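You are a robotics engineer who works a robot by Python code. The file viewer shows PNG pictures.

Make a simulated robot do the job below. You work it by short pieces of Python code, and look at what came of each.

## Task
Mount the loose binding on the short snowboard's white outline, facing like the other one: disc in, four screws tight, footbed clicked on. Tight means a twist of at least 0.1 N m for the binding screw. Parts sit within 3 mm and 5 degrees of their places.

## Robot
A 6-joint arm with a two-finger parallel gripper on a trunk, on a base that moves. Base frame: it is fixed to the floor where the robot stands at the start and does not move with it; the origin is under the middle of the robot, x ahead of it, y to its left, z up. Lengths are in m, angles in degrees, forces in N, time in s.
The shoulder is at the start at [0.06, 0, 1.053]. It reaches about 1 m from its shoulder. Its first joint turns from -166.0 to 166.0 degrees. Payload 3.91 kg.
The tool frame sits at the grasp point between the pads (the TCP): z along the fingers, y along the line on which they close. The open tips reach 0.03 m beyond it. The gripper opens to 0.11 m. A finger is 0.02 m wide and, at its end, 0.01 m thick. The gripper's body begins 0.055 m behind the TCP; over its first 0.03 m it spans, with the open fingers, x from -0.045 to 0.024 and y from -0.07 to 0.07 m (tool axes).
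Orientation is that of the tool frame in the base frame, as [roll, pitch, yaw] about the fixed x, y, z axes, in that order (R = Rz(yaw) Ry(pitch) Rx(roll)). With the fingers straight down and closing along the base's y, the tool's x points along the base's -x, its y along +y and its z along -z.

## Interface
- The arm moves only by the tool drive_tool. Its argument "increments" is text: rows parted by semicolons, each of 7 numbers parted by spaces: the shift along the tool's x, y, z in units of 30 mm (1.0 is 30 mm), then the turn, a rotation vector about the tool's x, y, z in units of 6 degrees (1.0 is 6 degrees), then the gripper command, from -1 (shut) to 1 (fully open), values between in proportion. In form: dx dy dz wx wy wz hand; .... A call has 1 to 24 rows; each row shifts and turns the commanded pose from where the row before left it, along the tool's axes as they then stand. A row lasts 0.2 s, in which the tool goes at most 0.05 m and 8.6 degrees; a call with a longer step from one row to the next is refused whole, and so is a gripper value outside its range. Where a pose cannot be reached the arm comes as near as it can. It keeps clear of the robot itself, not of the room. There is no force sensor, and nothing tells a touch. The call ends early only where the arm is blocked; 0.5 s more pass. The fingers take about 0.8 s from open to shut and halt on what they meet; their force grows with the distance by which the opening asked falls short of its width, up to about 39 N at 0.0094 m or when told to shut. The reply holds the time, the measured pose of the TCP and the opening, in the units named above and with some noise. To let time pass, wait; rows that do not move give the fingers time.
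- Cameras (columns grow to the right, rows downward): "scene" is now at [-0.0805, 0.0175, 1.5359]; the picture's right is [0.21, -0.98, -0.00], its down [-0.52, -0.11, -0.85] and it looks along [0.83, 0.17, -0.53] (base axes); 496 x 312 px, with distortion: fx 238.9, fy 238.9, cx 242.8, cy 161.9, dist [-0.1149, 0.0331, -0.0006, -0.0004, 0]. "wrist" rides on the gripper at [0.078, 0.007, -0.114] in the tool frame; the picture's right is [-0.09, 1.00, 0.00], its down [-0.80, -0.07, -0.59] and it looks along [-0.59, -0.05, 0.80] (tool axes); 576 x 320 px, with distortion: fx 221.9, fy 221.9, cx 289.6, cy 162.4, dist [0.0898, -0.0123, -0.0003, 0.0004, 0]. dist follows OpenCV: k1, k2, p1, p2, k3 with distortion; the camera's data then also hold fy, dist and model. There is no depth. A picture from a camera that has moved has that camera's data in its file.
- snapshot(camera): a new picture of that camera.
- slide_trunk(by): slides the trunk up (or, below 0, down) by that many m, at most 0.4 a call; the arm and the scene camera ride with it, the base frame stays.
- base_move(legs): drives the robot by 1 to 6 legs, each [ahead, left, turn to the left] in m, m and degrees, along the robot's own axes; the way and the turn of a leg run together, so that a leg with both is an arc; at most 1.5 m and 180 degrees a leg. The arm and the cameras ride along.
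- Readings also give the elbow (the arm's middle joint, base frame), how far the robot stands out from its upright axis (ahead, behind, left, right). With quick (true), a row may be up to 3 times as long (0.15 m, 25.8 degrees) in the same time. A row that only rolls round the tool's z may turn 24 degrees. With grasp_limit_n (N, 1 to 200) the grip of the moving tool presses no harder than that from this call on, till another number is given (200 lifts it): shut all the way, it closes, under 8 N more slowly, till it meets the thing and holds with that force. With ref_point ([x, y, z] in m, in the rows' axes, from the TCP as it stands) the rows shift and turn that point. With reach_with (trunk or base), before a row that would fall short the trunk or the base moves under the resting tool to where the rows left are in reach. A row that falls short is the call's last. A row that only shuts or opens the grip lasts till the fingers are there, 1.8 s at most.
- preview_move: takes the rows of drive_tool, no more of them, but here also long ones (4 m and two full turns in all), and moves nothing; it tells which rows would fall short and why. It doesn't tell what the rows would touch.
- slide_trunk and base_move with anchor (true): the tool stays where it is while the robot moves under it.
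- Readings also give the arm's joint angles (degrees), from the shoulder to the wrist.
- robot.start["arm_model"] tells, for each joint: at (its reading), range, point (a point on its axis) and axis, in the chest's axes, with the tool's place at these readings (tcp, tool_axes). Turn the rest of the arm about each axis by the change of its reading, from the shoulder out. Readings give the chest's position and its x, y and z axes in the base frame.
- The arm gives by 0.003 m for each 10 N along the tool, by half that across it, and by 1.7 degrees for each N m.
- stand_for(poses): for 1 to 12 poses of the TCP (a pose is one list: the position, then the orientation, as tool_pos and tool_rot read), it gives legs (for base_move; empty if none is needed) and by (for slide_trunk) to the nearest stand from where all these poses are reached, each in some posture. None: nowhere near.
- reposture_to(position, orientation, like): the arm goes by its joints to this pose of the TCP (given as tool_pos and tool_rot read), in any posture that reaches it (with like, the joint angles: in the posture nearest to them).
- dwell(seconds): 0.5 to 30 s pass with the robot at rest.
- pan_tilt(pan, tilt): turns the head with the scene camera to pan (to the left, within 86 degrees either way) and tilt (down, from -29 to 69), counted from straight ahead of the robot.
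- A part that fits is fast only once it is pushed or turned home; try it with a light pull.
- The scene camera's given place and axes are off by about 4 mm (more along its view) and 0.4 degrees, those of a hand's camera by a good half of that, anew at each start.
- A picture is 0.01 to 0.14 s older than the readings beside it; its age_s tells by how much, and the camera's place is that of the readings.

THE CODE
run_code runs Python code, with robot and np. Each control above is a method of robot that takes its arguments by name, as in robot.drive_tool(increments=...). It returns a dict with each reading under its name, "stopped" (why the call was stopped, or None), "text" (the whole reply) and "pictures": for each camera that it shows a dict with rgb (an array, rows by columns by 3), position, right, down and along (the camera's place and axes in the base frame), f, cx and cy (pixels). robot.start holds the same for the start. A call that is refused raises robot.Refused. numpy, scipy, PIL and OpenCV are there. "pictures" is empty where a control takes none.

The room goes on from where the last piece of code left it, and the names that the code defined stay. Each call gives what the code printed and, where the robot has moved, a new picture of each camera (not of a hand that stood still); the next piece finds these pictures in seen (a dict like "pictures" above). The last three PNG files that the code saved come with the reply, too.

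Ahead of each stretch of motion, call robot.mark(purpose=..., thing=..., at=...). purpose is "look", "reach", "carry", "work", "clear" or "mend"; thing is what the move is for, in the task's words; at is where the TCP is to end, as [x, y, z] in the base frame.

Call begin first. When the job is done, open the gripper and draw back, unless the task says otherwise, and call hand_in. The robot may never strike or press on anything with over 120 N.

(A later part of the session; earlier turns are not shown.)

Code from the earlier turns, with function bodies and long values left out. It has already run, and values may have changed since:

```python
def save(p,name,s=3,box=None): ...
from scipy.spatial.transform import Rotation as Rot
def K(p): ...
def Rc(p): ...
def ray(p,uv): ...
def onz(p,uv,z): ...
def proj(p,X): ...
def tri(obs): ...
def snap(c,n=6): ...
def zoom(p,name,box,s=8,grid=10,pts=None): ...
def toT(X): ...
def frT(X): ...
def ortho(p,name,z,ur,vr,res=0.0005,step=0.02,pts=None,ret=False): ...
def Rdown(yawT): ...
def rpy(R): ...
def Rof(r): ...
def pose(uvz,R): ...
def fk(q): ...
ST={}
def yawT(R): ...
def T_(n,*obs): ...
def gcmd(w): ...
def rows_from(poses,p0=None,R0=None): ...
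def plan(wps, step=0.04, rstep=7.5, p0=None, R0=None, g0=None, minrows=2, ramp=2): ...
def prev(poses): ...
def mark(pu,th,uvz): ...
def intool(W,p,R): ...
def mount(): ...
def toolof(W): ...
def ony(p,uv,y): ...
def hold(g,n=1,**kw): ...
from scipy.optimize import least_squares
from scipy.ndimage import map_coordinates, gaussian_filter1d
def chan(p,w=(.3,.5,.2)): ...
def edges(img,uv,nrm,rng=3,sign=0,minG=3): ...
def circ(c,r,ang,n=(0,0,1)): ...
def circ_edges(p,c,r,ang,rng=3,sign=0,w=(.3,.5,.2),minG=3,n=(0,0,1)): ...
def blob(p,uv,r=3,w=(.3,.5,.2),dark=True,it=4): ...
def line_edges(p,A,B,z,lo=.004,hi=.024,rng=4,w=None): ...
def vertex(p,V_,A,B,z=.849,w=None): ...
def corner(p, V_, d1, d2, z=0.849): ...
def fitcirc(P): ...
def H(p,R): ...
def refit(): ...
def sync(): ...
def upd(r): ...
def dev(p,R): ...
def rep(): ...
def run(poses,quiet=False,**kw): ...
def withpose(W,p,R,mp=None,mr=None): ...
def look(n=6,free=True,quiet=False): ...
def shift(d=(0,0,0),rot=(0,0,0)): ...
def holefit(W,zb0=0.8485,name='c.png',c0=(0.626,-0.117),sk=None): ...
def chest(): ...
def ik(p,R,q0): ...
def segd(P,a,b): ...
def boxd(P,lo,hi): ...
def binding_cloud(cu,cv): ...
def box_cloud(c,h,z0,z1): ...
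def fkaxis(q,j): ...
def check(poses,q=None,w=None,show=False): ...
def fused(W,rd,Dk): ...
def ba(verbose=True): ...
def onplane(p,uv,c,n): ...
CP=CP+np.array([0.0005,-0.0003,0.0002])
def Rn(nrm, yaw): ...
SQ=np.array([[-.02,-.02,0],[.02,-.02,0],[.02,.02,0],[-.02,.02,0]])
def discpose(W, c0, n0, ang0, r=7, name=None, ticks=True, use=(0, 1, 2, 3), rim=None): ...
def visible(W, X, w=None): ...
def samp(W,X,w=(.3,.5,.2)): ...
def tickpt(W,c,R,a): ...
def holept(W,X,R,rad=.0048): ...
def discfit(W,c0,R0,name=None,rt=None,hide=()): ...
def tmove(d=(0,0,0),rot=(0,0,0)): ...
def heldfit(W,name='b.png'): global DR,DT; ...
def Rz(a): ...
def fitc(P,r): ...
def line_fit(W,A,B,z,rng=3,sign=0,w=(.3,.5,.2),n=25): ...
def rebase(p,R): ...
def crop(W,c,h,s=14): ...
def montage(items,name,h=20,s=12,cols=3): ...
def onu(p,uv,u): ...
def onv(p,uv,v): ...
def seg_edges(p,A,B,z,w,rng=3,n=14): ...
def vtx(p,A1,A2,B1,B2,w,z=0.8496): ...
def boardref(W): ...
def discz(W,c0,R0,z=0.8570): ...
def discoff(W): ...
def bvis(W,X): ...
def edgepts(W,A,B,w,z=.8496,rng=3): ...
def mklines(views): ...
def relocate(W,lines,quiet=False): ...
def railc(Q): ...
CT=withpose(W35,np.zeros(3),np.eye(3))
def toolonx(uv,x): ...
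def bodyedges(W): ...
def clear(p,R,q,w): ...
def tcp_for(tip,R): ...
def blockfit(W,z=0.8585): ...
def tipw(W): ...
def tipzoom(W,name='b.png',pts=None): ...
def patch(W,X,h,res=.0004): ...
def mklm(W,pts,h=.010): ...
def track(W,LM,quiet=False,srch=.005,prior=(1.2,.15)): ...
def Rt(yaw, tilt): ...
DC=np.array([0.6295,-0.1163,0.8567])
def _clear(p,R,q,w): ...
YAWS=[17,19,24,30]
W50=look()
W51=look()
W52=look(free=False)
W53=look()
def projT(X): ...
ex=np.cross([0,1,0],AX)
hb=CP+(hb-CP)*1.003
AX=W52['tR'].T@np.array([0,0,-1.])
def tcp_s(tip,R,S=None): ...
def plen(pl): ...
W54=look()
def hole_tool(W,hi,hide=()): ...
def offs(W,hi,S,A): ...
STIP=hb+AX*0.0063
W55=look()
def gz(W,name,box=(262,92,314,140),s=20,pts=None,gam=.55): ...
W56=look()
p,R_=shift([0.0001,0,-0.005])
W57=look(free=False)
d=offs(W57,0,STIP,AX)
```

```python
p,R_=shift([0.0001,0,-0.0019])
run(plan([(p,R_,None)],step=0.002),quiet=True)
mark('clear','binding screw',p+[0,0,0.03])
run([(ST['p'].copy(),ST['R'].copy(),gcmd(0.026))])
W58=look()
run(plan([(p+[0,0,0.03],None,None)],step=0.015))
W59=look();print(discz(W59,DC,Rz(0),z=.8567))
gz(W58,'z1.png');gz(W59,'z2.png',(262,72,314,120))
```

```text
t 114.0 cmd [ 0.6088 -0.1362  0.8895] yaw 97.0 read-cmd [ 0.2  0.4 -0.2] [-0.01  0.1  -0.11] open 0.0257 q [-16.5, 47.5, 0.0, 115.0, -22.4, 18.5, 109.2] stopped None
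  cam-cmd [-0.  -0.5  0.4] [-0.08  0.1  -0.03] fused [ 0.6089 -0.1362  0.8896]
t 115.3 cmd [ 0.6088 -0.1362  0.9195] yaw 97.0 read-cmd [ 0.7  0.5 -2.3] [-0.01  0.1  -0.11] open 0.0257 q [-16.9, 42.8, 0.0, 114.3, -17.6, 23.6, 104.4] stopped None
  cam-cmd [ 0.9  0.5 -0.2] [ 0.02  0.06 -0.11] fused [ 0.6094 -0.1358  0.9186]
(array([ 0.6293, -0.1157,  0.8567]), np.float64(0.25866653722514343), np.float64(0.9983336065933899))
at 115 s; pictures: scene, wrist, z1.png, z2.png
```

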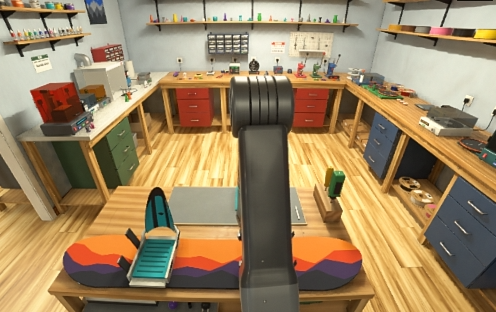

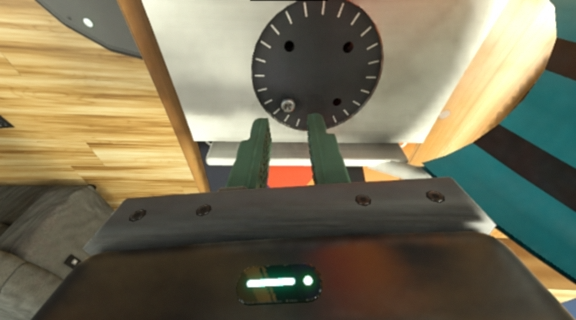

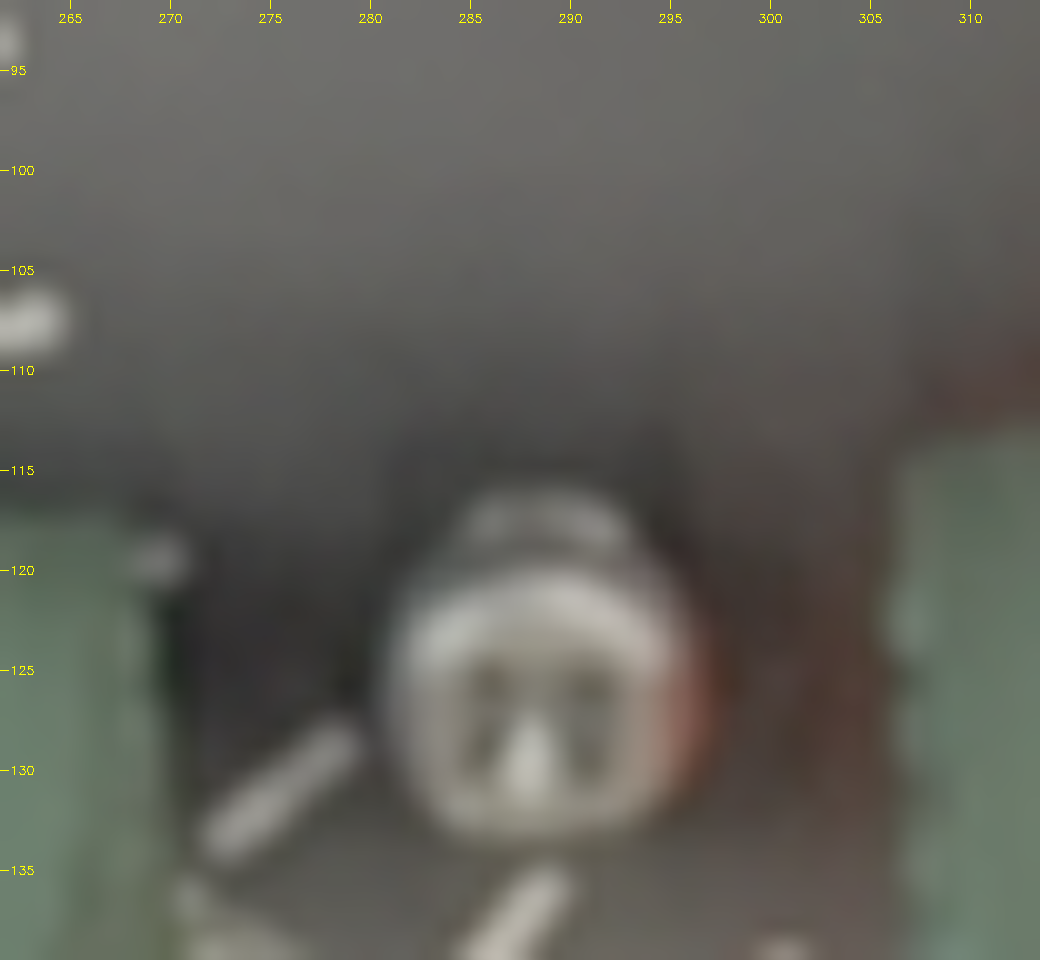

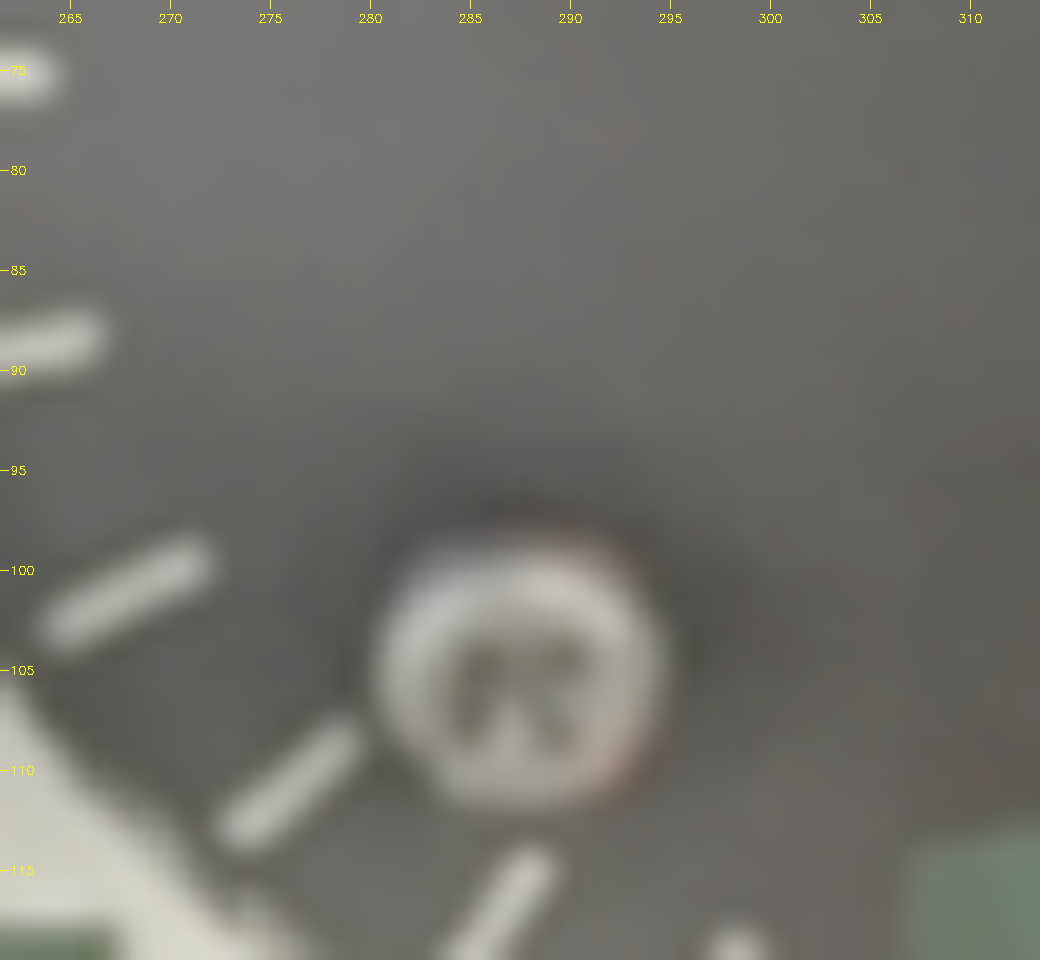

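```python
BC=np.array([0.85285,-0.1009,0.858]);BR=Rz(0.52)
BH=[BC+BR@np.array([0,-0.054+0.036*i,0]) for i in range(4)]
def blockfit(W,quiet=False):
    hl,hw=0.0742,0.0152
    E=[((-hw,-hl+.004),(-hw,hl-.004),30),((hw,-hl+.004),(hw,hl-.004),30),((-hw+.003,hl),(hw-.003,hl),14),((-hw+.003,-hl),(hw-.003,-hl),14)]
    Q=W
    for it in range(3):
        UV=[];NN=[];DD=[]
        for A,B,n in E:
            A=BC+BR@np.r_[A,0];B=BC+BR@np.r_[B,0];X=A+np.linspace(0,1,n)[:,None]*(B-A);dd=(B-A)/np.linalg.norm(B-A)
            X=X[visible(Q,X)]
            if len(X)<2: continue
            uv=proj(Q,frT(X));t=proj(Q,frT(X+dd*.001))-uv;t/=np.linalg.norm(t,axis=1,keepdims=True);nr=np.c_[t[:,1],-t[:,0]]
            sg=np.sign(((proj(Q,frT(X+(BC-X)*.02))-uv)*nr).sum(1));nr=nr*sg[:,None]
            e,g_=edges(chan(W,(.3,.5,.2)),uv,nr,2.5 if it==0 else 1.5,1,3);e=e[~np.isnan(e[:,0])];N=np.array([dd[1],-dd[0],0])
            UV+=list(e);NN+=[N]*len(e);DD+=[N@A]*len(e)
        UV=np.array(UV);NN=np.array(NN);DD=np.array(DD)
        def mk(x): return withpose(W,W['tp']+frT(x[:3]*1e-3),Rot.from_rotvec(frT(np.radians(x[3:]))).as_matrix()@W['tR'])
        s=least_squares(lambda x:np.r_[((toT(onz(mk(x),UV,.858))*NN).sum(1)-DD)/.00015,x[:3]/1.2,x[3:]/.1],np.zeros(6),loss='cauchy');Q=mk(s.x)
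    if not quiet: print('  block n',len(UV),'med',np.round(np.median(np.abs(s.fun[:-6]))*.15,2),'tcp-cmd',np.round(toT(Q['tp']-W['cmd'][0])*1e3,1),'x',np.round(s.x,2))
    return Q
for W in (W50,W51,W52,W53): Q=blockfit(W)
Q=blockfit(W52);print((frT(BH[0])-Q['tp'])@Q['tR'],hb)
HB0=np.array([0.0044,0.0,0.0328])
def fetch_path(i):
    R=Rt(YAWS[i],7);g=BH[i]-toT(R@HB0);c=toT(ST['p'])
    v=g[1]
    wp=[((c[0]+.004,c[1]-.003,0.975),None,gcmd(.026)),((0.68,-0.20,1.02),Rt(80,7),None),((0.785,-0.235,1.02),Rt(50,7),None),((0.868,min(v-.03,-.17),0.985),Rt(YAWS[i]+6,7),None),((g[0]+.008,v-.004,0.94),R,None),(g+[0.001,0,0.018],R,None)]
    return plan(wp,ramp=3),g,R
pl,g,R=fetch_path(1);check(pl);print(g,len(pl))
```

```text
block n 81 med 0.08 tcp-cmd [-0.   0.   0.2] x [-0.18  0.75  0.04  0.02  0.03 -0.07]
  block n 66 med 0.08 tcp-cmd [ 0.6 -0.2  1.7] x [ 0.66  0.15  2.49  0.04 -0.   -0.08]
  block n 69 med 0.07 tcp-cmd [ 0.4 -0.  -0.4] x [ 0.43 -0.02  0.37 -0.02  0.41 -0.06]
  block n 82 med 0.07 tcp-cmd [ 1.6  0.1 -0.8] x [ 0.9   0.72 -0.82 -0.02  0.54 -0.02]
  block n 69 med 0.07 tcp-cmd [ 0.4 -0.  -0.4] x [ 0.43 -0.02  0.37 -0.02  0.41 -0.06]
[0.0045 0.0005 0.0322] [0.0044 0.0005 0.0323]
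clearance {'bind': ('body2', 0.023, 12), 'other': ('cam', 0.211, 0), 'green': ('body', 0.111, 9), 'yellow': ('body', 0.173, 10)} end q [-14.9  64.    0.   59.2  -2.1  63.5 165.1]
[ 0.8527 -0.119   0.8911] 16
at 115 s; pictures: none, as the robot has not moved
```

```python
mark('reach','binding screw',g)
run(pl)
W60=look();Q=blockfit(W60)
pts=[proj(Q,frT(b+[0,0,0.0095]))[0] for b in BH]
zoom(W60,'z1.png',(220,80,360,150),9,10,pts)
```

```text
t 118.9 cmd [ 0.8537 -0.119   0.9091] yaw 19.0 read-cmd [ 1.7 -0.1  0.1] [ 0.16 -0.16 -0.11] open 0.0257 q [-14.9, 63.9, 0.0, 59.4, -2.0, 63.2, 165.2] stopped None
  cam-cmd [ 1.1 -0.9 -0.2] [ 0.19 -0.04 -0.  ] fused [ 0.8546 -0.1193  0.9091]
  block n 75 med 0.07 tcp-cmd [1.2 0.  0.4] x [ 0.26  0.33  0.4   0.01  0.29 -0.01]
at 119 s; pictures: scene, wrist, z1.png
```

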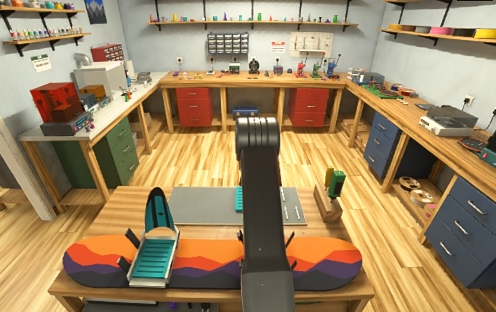

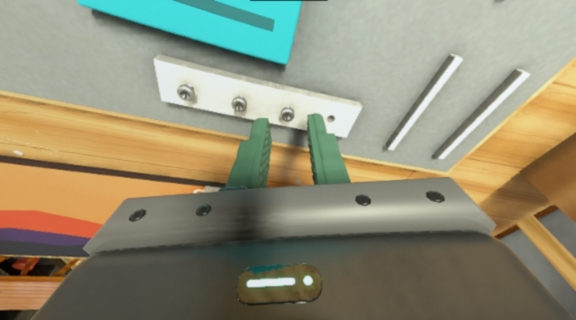

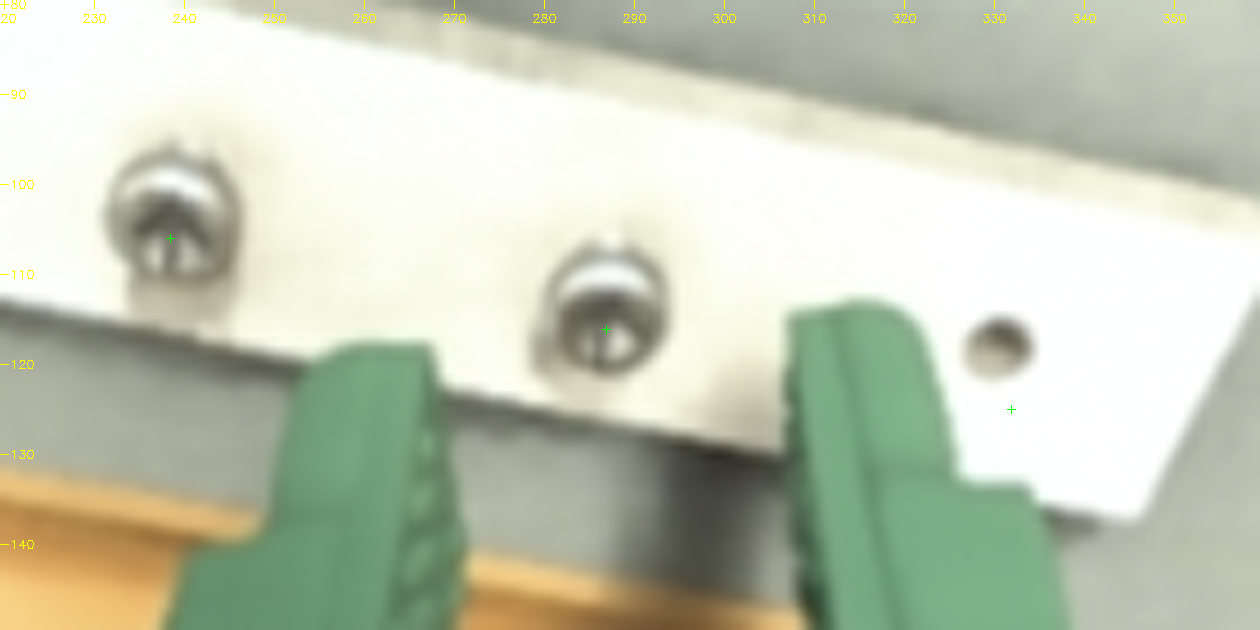

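```python
def grab(i,Q,g,R):
    e=toT(Q['tp']-Q['cmd'][0])
    t=g-e*np.array([.6,.8,.5])
    pl=plan([(t,R,None)],step=0.01)
    run(pl+[(pl[-1][0],pl[-1][1],-1.0)],grasp_limit_n=20)
    W=look(free=False);Qg=blockfit(W)
    hb=(frT(BH[i])-Qg['tp'])@Qg['tR'];ax=W['tR'].T@np.array([0,0,-1.])
    print('hole in tool',hb,projT(hb),'head',projT(hb-ax*.0098),'tip rim',projT(hb+ax*.0063+ex*.003))
    return W,hb,ax
W61,hb,AX=grab(1,Q,g,R)
gz(W61,'z1.png',gam=1)
if 0.008<ST['open']<0.012:
    mark('carry','binding screw',tcp_s(DC+SQ[2]+[0,0,-0.006],Rt(97,7)))
    run(plan([(toT(ST['p'])+np.array([0,0,0.025]),None,None)],step=0.012))
    W62=look();gz(W62,'z2.png',gam=1)
```

```text
t 121.0 cmd [ 0.8519 -0.119   0.8909] yaw 19.0 read-cmd [ 1.4 -1.7 -0.4] [0.15 0.16 0.08] open 0.01 q [-15.0, 65.4, 0.0, 59.5, -2.0, 61.9, 165.2] stopped None
  cam-cmd [1.1 0.1 0. ] [0.17 0.15 0.08] fused [ 0.8532 -0.1198  0.8907]
  block n 73 med 0.07 tcp-cmd [1.1 0.4 0.5] x [-0.18  1.19  0.64  0.01  0.04 -0.19]
hole in tool [0.004  0.0004 0.0331] [[288.0256 120.5336]] head [[288.0966 128.4669]] tip rim [[287.6099 112.2085]]
t 122.4 cmd [ 0.8519 -0.119   0.9159] yaw 19.0 read-cmd [ 0.9 -2.2 -1.9] [0.15 0.16 0.08] open 0.0096 q [-14.9, 63.2, 0.0, 59.7, -2.0, 63.9, 165.1] stopped None
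  cam-cmd [ 0.3 -1.2 -0.9] [0.13 0.26 0.1 ] fused [ 0.8523 -0.1202  0.915 ]
at 122 s; pictures: scene, wrist, z1.png, z2.png
```

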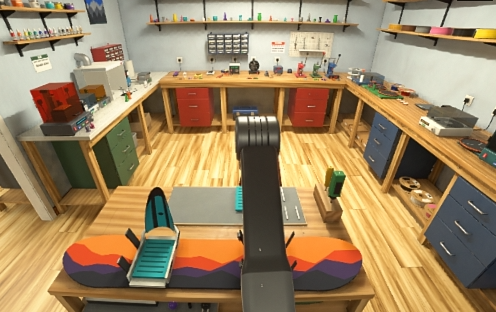

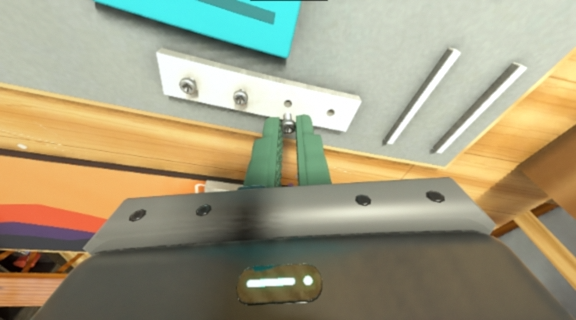

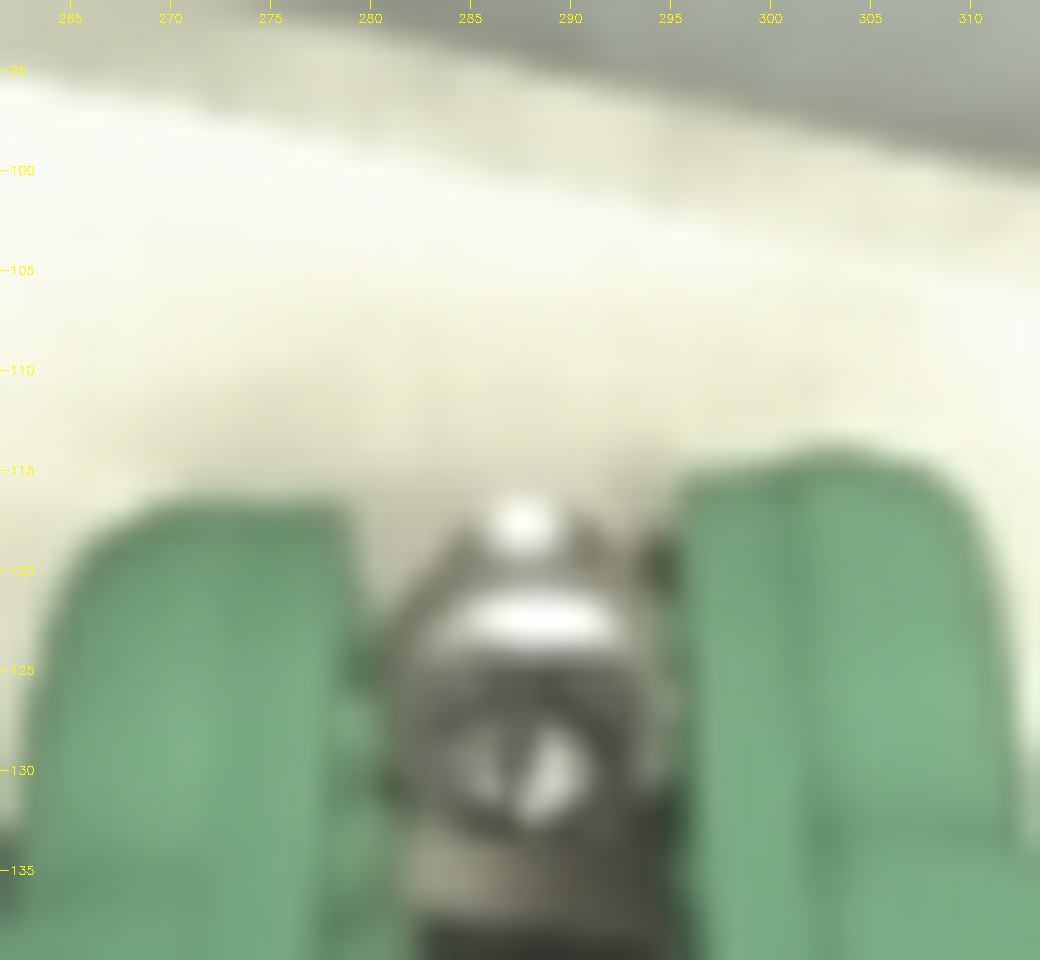

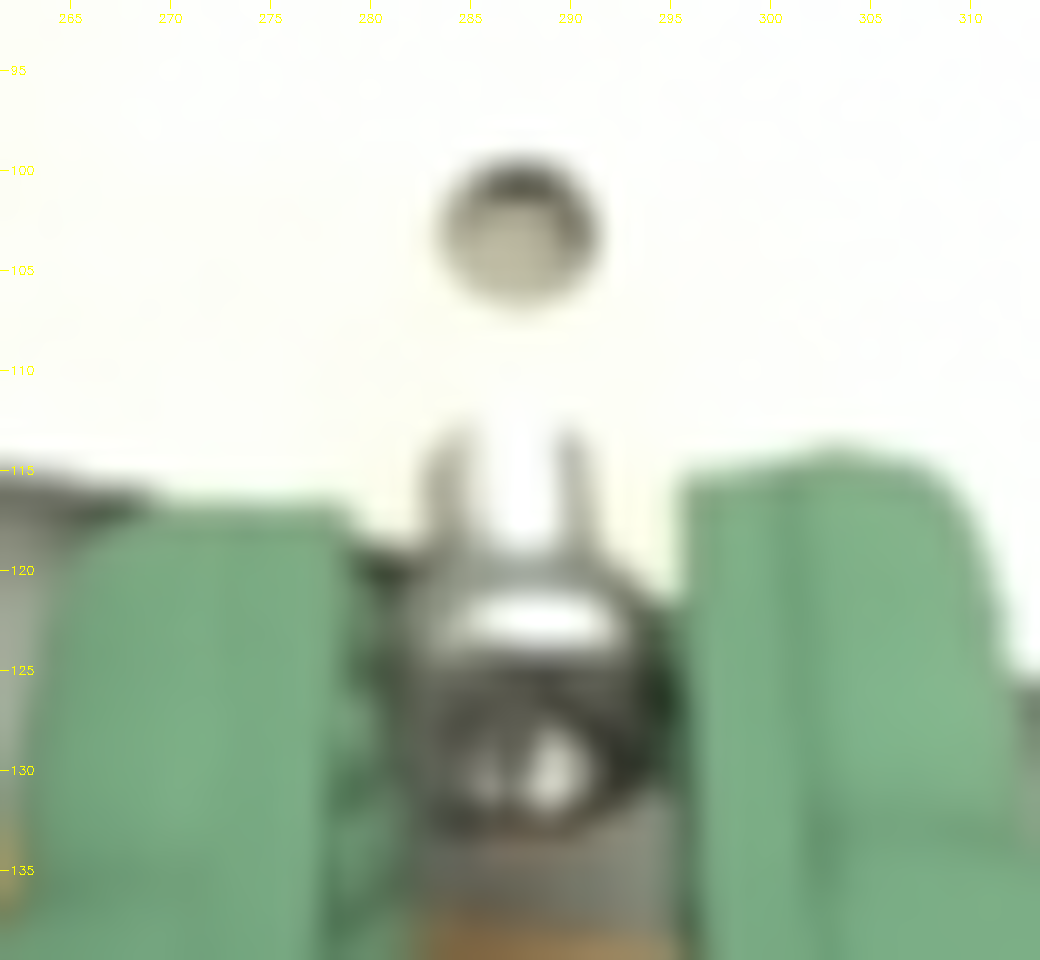

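```python
FILLED=[0]
def discz(W,c0,R0,z=0.8570):
    an=np.radians(np.r_[0:360:15]);U_=np.c_[np.cos(an),np.sin(an),0*an]*.0415;c=np.array([c0[0],c0[1],z]);a=np.degrees(np.arctan2(R0[1,0],R0[0,0]))
    for it in range(3):
        R=Rz(a);mh=visible(W,c+SQ@R.T);mt=visible(W,c+U_@R.T);mh[FILLED]=False
        for k in FILLED:
            q=proj(W,frT(c+SQ[k]+[0,0,.008]))[0];rr=np.linalg.norm(proj(W,frT(c+SQ[k]+[.009,0,.008]))[0]-q)
            mt&=np.linalg.norm(proj(W,frT(c+U_@R.T))-q,axis=1)>rr
        if ST.get('scr'):
            mh&=np.linalg.norm(proj(W,frT(c+SQ@R.T))-[288,118],axis=1)>13
            mt&=np.linalg.norm(proj(W,frT(c+U_@R.T))-[288,124],axis=1)>15
        uv=np.array([holept(W,X,R) for X in c+SQ[mh]@R.T]+[tickpt(W,c,R,x) for x in an[mt]]);M=np.r_[SQ[mh],U_[mt]];ok=~np.isnan(uv[:,0]);P=toT(onz(W,uv[ok],z));M=M[ok]
        s=least_squares(lambda x:((np.r_[x[:2],z]+M@Rz(x[2]).T*x[3])-P)[:,:2].ravel()*1e3,[c[0],c[1],a,1],loss='cauchy',f_scale=.2);c=np.r_[s.x[:2],z];a=s.x[2]
    return c,a,s.x[3]
ST['scr']=True
STIP1=STIP.copy();STIP=hb+AX*0.0063
FF=np.array([-0.0004,0.0006,0])
def carry_path(hi,yaw,h=0.006):
    R=Rt(yaw,7);hv=tcp_s(DC+SQ[hi]+[0,0,h],R)+FF;c=toT(ST['p'])
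    A=[((c[0]+.006,c[1]-.003,0.945),None,None),((0.868,min(c[1]-.03,-.17),0.985),Rt(yawT(ST['R'])+6,7),None),((0.785,-0.235,1.02),Rt(50,7),None),((0.69,-0.20,1.025),Rt(78,7),None),((min(hv[0]+.003,.64),hv[1]-.003,0.99),R,None),((hv[0]-.001,hv[1],0.94),R,None),(hv,R,None)]
    return plan(A,ramp=3),hv,R
pl,hv,R=carry_path(2,99);q=check(pl);print(len(pl),hv)
```

```text
clearance {'bind': ('body', 0.02, 16), 'other': ('cam', 0.162, 16), 'green': ('body', 0.11, 5), 'yellow': ('body', 0.173, 4)} end q [-22.1  47.2   0.  107.9 -16.1  25.9 105.8]
17 [ 0.6487 -0.0957  0.9024]
at 122 s; pictures: none, as the robot has not moved
```

```python
run(pl)
W63=look()
def tiprim(W,S):
    # fit the bright shank's tip outline against the dark disc
    g=W['rgb'].astype(float).mean(2);q=projT(S)[0]
    xs=np.arange(q[0]-7,q[0]+7.01,.05);pr=np.mean([map_coordinates(g,[np.full_like(xs,q[1]+o),xs],order=3) for o in (0,.7,1.4)],0)
    lp=np.log(pr+15);gr=np.gradient(gaussian_filter1d(lp,4));m=len(xs)//2
    xl=xs[20:m-50][np.argmax(gr[20:m-50])];xr=xs[m+50:-20][np.argmin(gr[m+50:-20])];xc=(xl+xr)/2
    ys=np.arange(q[1]-6,q[1]+.01,.05);pr=np.mean([map_coordinates(g,[ys,np.full_like(ys,xc+o)],order=3) for o in (-1,0,1)],0)
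    yt=ys[np.argmax(np.gradient(gaussian_filter1d(pr,4)))]
    return np.array([xc,yt]),xr-xl
print('first',tiprim(W54,STIP1),projT(STIP1),projT(STIP1+ex*.003))
print('now',tiprim(W63,STIP),projT(STIP),projT(STIP+ex*.003))
d=offs(W63,2,STIP,AX)
gz(W63,'z1.png')
```

```text
t 126.2 cmd [ 0.6487 -0.0957  0.9024] yaw 99.0 read-cmd [ 1.1 -0.7 -1.1] [ 0.08  0.11 -0.11] open 0.0096 q [-21.9, 47.3, 0.0, 107.5, -15.4, 26.3, 105.2] stopped None
  cam-cmd [ 0.9 -0.7  0.3] [ 0.11  0.18 -0.01] fused [ 0.6494 -0.0962  0.9021]
first (array([287.9578, 112.4094]), np.float64(9.100000000002069)) [[287.9578 115.7594]] [[287.5822 112.1684]]
now (array([286.9831, 111.5292]), np.float64(9.300000000002115)) [[287.9831 115.7792]] [[287.6099 112.2085]]
disc [ 0.6291 -0.1161  0.8567] 0.45 0.9966 hole px [286.9 111.4] tip px [288.  115.8] hole - tip (uvz mm) [-0.81 -0.15 -6.27] axis tilt [0.  0.2]
at 126 s; pictures: scene, wrist, z1.png
```

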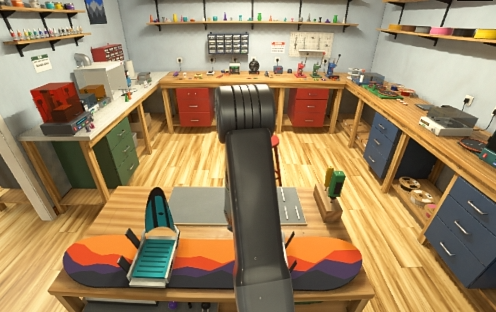

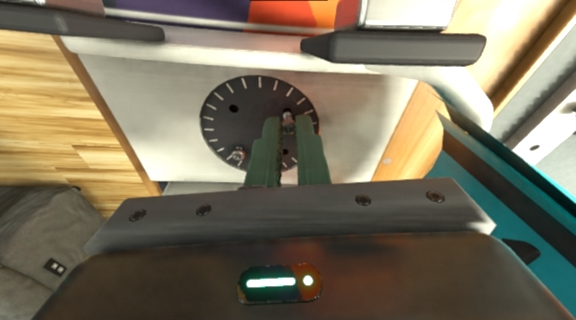

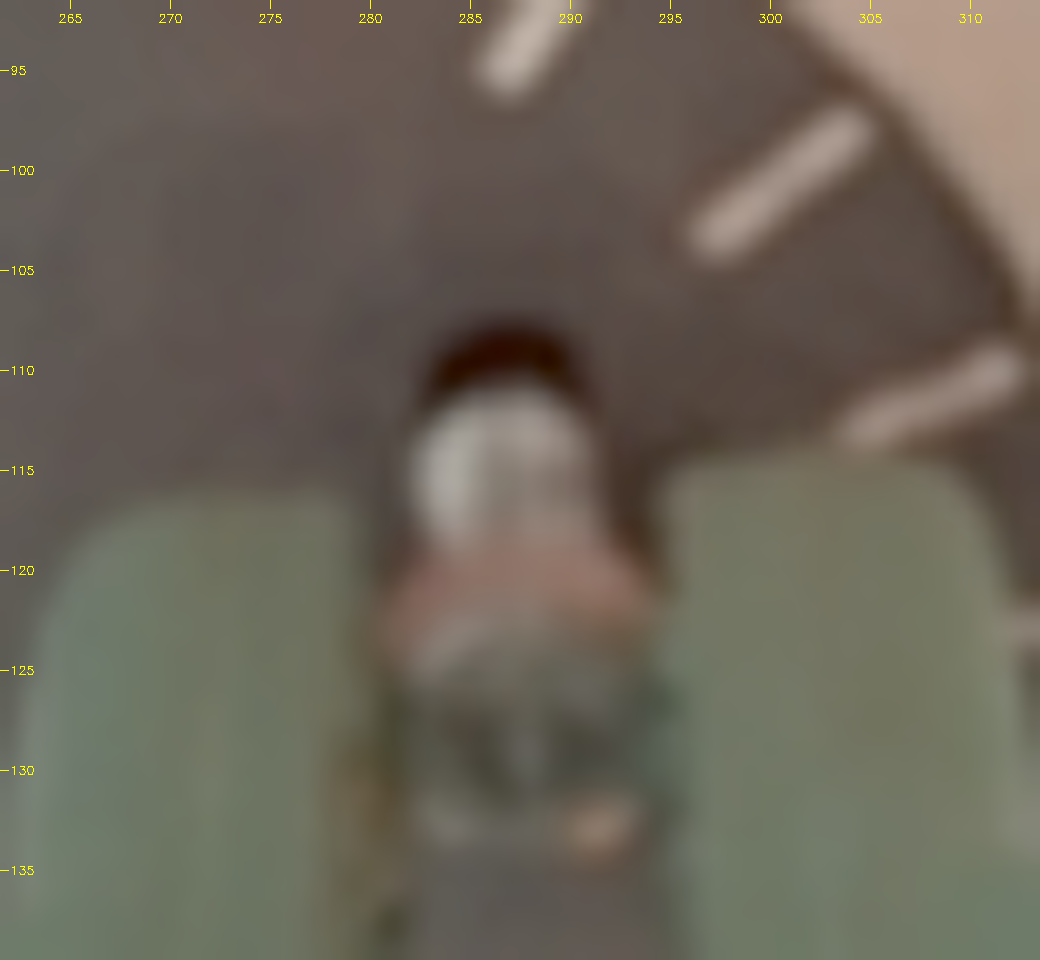

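```python
REF=tiprim(W54,STIP1)[0]-projT(STIP1)[0]
def settip(W,S,A):
    px=tiprim(W,S)[0]-REF
    r=ray(CT,px[None]).reshape(3)
    return CP+r*(((S-CP)@A)/(r@A))
STIP=settip(W63,STIP,AX);print(STIP)
d=offs(W63,2,STIP,AX)
p,R_=shift(d+[0,0,0.0012])
run(plan([(p,R_,None)],step=0.004))
W64=look();d=offs(W64,2,STIP,AX)
gz(W64,'z1.png')
```

```text
[ 0.0056 -0.0003  0.0393]
disc [ 0.6291 -0.1161  0.8567] 0.45 0.9966 hole px [286.9 111.4] tip px [287.  114.9] hole - tip (uvz mm) [-0.02 -0.86 -6.27] axis tilt [0.  0.2]
t 127.1 cmd [ 0.6487 -0.0966  0.8973] yaw 99.0 read-cmd [ 0.3 -2.4 -1.3] [ 0.08  0.11 -0.11] open 0.0096 q [-21.7, 48.0, 0.0, 107.7, -16.0, 25.3, 105.5] stopped None
  cam-cmd [-1.  -1.5 -1.1] [ 0.2   0.15 -0.07] fused [ 0.6485 -0.0979  0.8965]
disc [ 0.6291 -0.1168  0.8567] 0.04 1.0002 hole px [288.5 114.5] tip px [287.  114.9] hole - tip (uvz mm) [ 1.11  0.32 -0.09] axis tilt [0.1 0.3]
at 127 s; pictures: scene, wrist, z1.png
```

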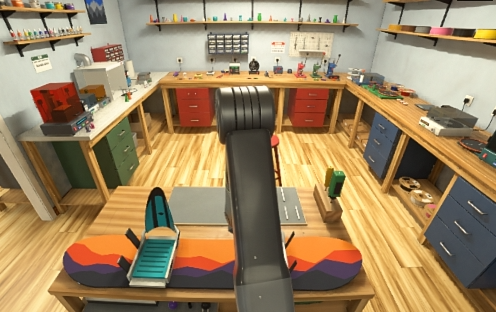

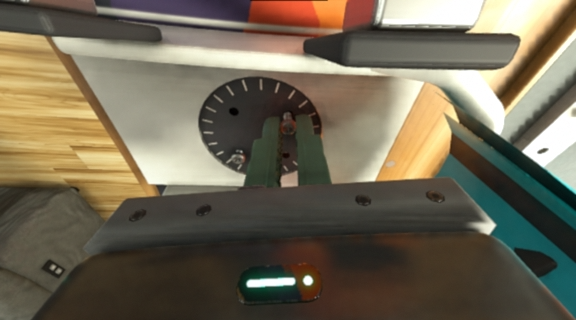

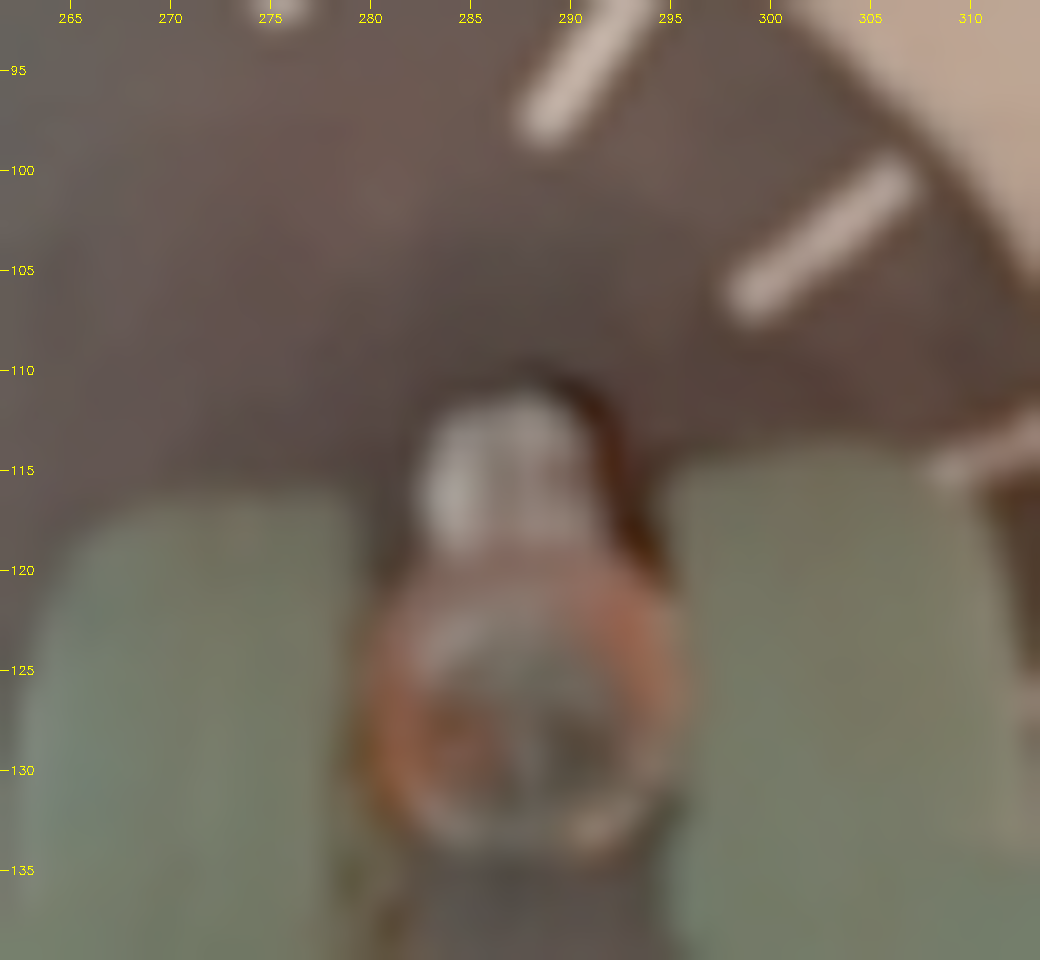

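```python
p,R_=shift([0.0009,0.0002,-0.0006])
run(plan([(p,R_,None)],step=0.004))
W65=look(free=False);d=offs(W65,2,STIP,AX)
gz(W65,'z1.png')
```

```text
t 127.8 cmd [ 0.6496 -0.0964  0.8967] yaw 99.0 read-cmd [ 1.6 -1.5 -0.5] [ 0.08  0.11 -0.11] open 0.0096 q [-21.7, 48.2, 0.0, 107.4, -15.9, 25.4, 105.4] stopped None
  cam-cmd [ 1.  -2.  -0.2] [ 0.16  0.18 -0.04] fused [ 0.6509 -0.0981  0.8964]
disc [ 0.6304 -0.1175  0.8567] -0.04 1.0006 hole px [287.1 115.1] tip px [287.  114.9] hole - tip (uvz mm) [ 0.07 -0.12  0.09] axis tilt [0.  0.3]
at 128 s; pictures: scene, wrist, z1.png
```

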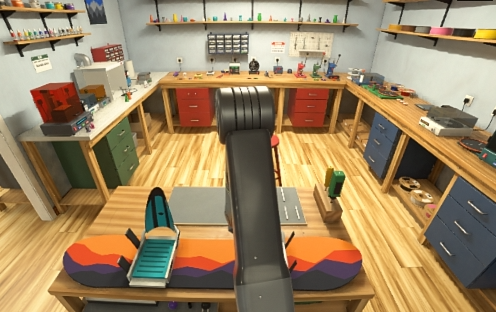

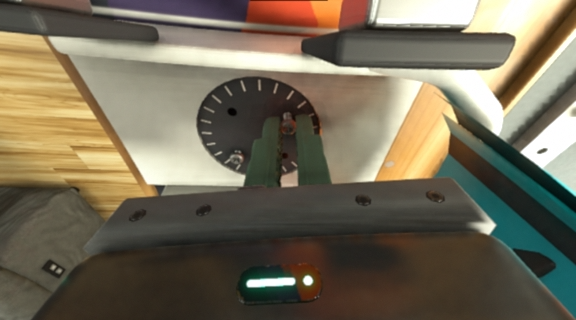

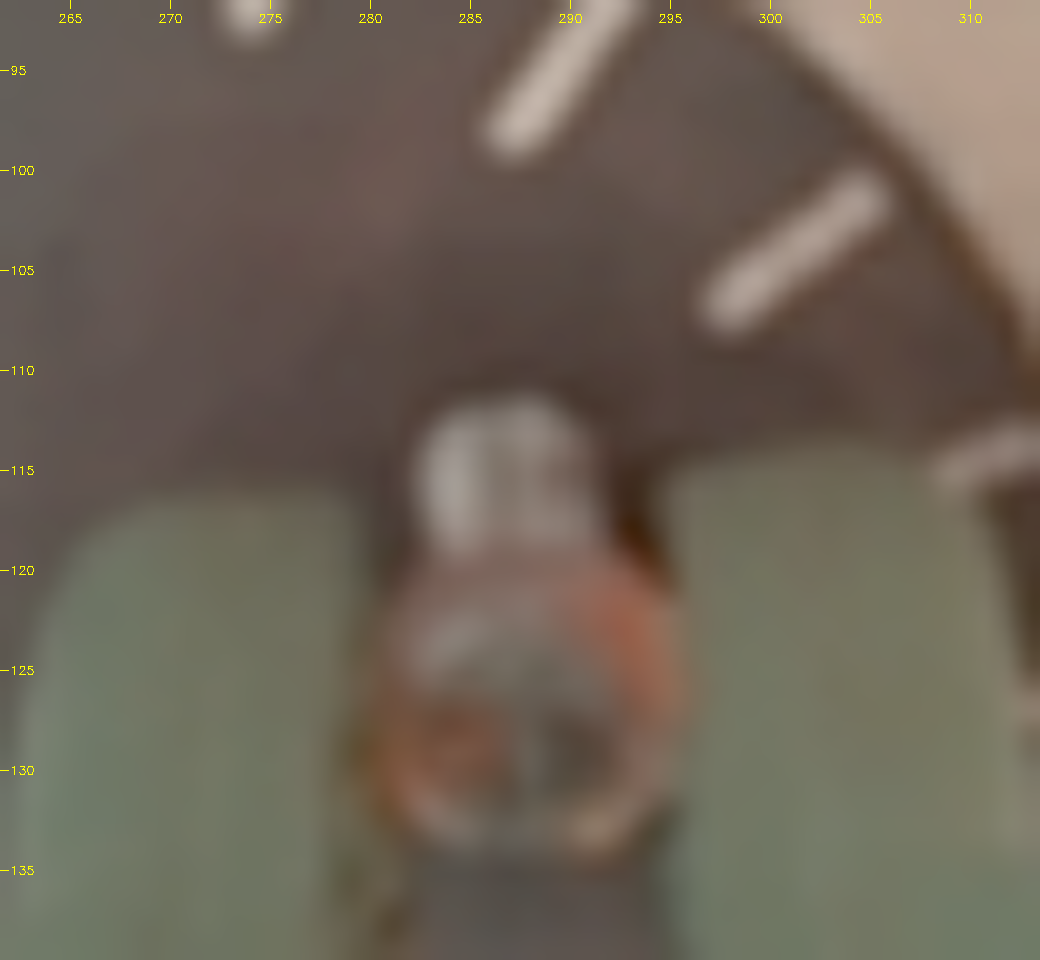

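```python
p,R_=shift([-0.0001,0.0001,-0.0052])
run(plan([(p,R_,None)],step=0.002))
W66=look(free=False);d=offs(W66,2,STIP,AX)
gz(W66,'z1.png')
```

```text
t 128.8 cmd [ 0.6495 -0.0963  0.8915] yaw 99.0 read-cmd [ 0.5 -0.3 -0.1] [ 0.08  0.11 -0.21] open 0.0096 q [-21.8, 48.8, 0.0, 107.4, -16.3, 24.8, 106.0] stopped None
  cam-cmd [0.8 0.6 0.3] [ 0.21  0.1  -0.04] fused [ 0.6502 -0.0961  0.8916]
disc [ 0.6291 -0.1161  0.8567] -0.0 1.0005 hole px [286.1 119.3] tip px [287.  114.9] hole - tip (uvz mm) [-0.6  -0.76  4.85] axis tilt [0.1 0.3]
at 129 s; pictures: scene, wrist, z1.png
```

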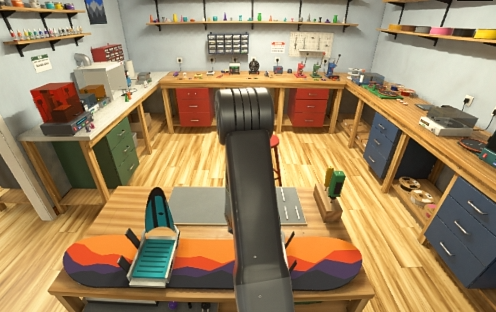

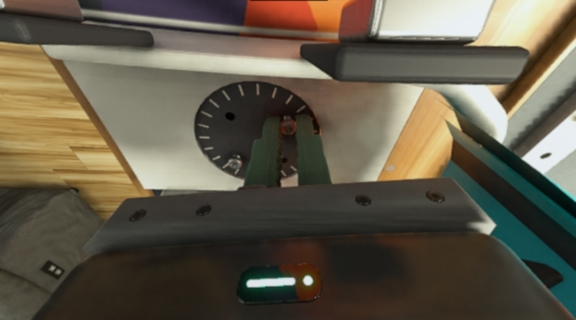

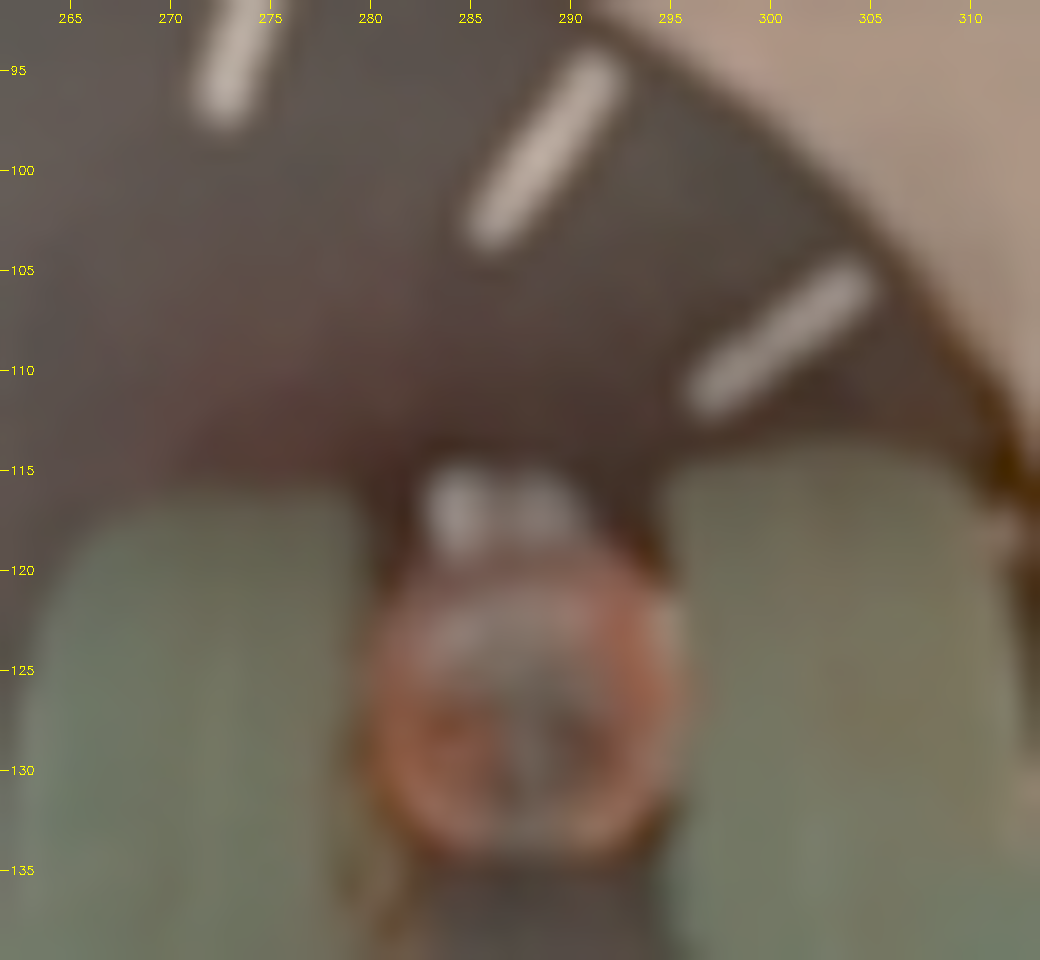

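```python
p,R_=shift([-0.0006,-0.0005,-0.0008])
pl=plan([(p,R_,None)],step=0.002,minrows=1,ramp=1)
run(pl,quiet=True)
mark('clear','binding screw',p+[0,0,0.03])
run([(ST['p'].copy(),ST['R'].copy(),gcmd(0.026))]+plan([(p+[-0.002,0,0.03],None,gcmd(0.026))],step=0.015,g0=gcmd(.026)))
FILLED=[0,2];ST['scr']=False
W67=look();print(discz(W67,DC,Rz(0),z=.8567))
gz(W67,'z1.png',(205,65,330,160),9)
```

```text
t 131.2 cmd [ 0.6469 -0.0968  0.9207] yaw 99.0 read-cmd [ 0.7 -1.  -1.7] [ 0.08  0.11 -0.11] open 0.0257 q [-21.8, 44.6, 0.0, 107.6, -14.2, 28.7, 103.6] stopped None
  cam-cmd [-0.  0. -2.] [ 0.25  0.16 -0.09] fused [ 0.6471 -0.0971  0.9195]
(array([ 0.6304, -0.115 ,  0.8567]), np.float64(0.3162599848262194), np.float64(0.9972492383093736))
at 131 s; pictures: scene, wrist, z1.png
```

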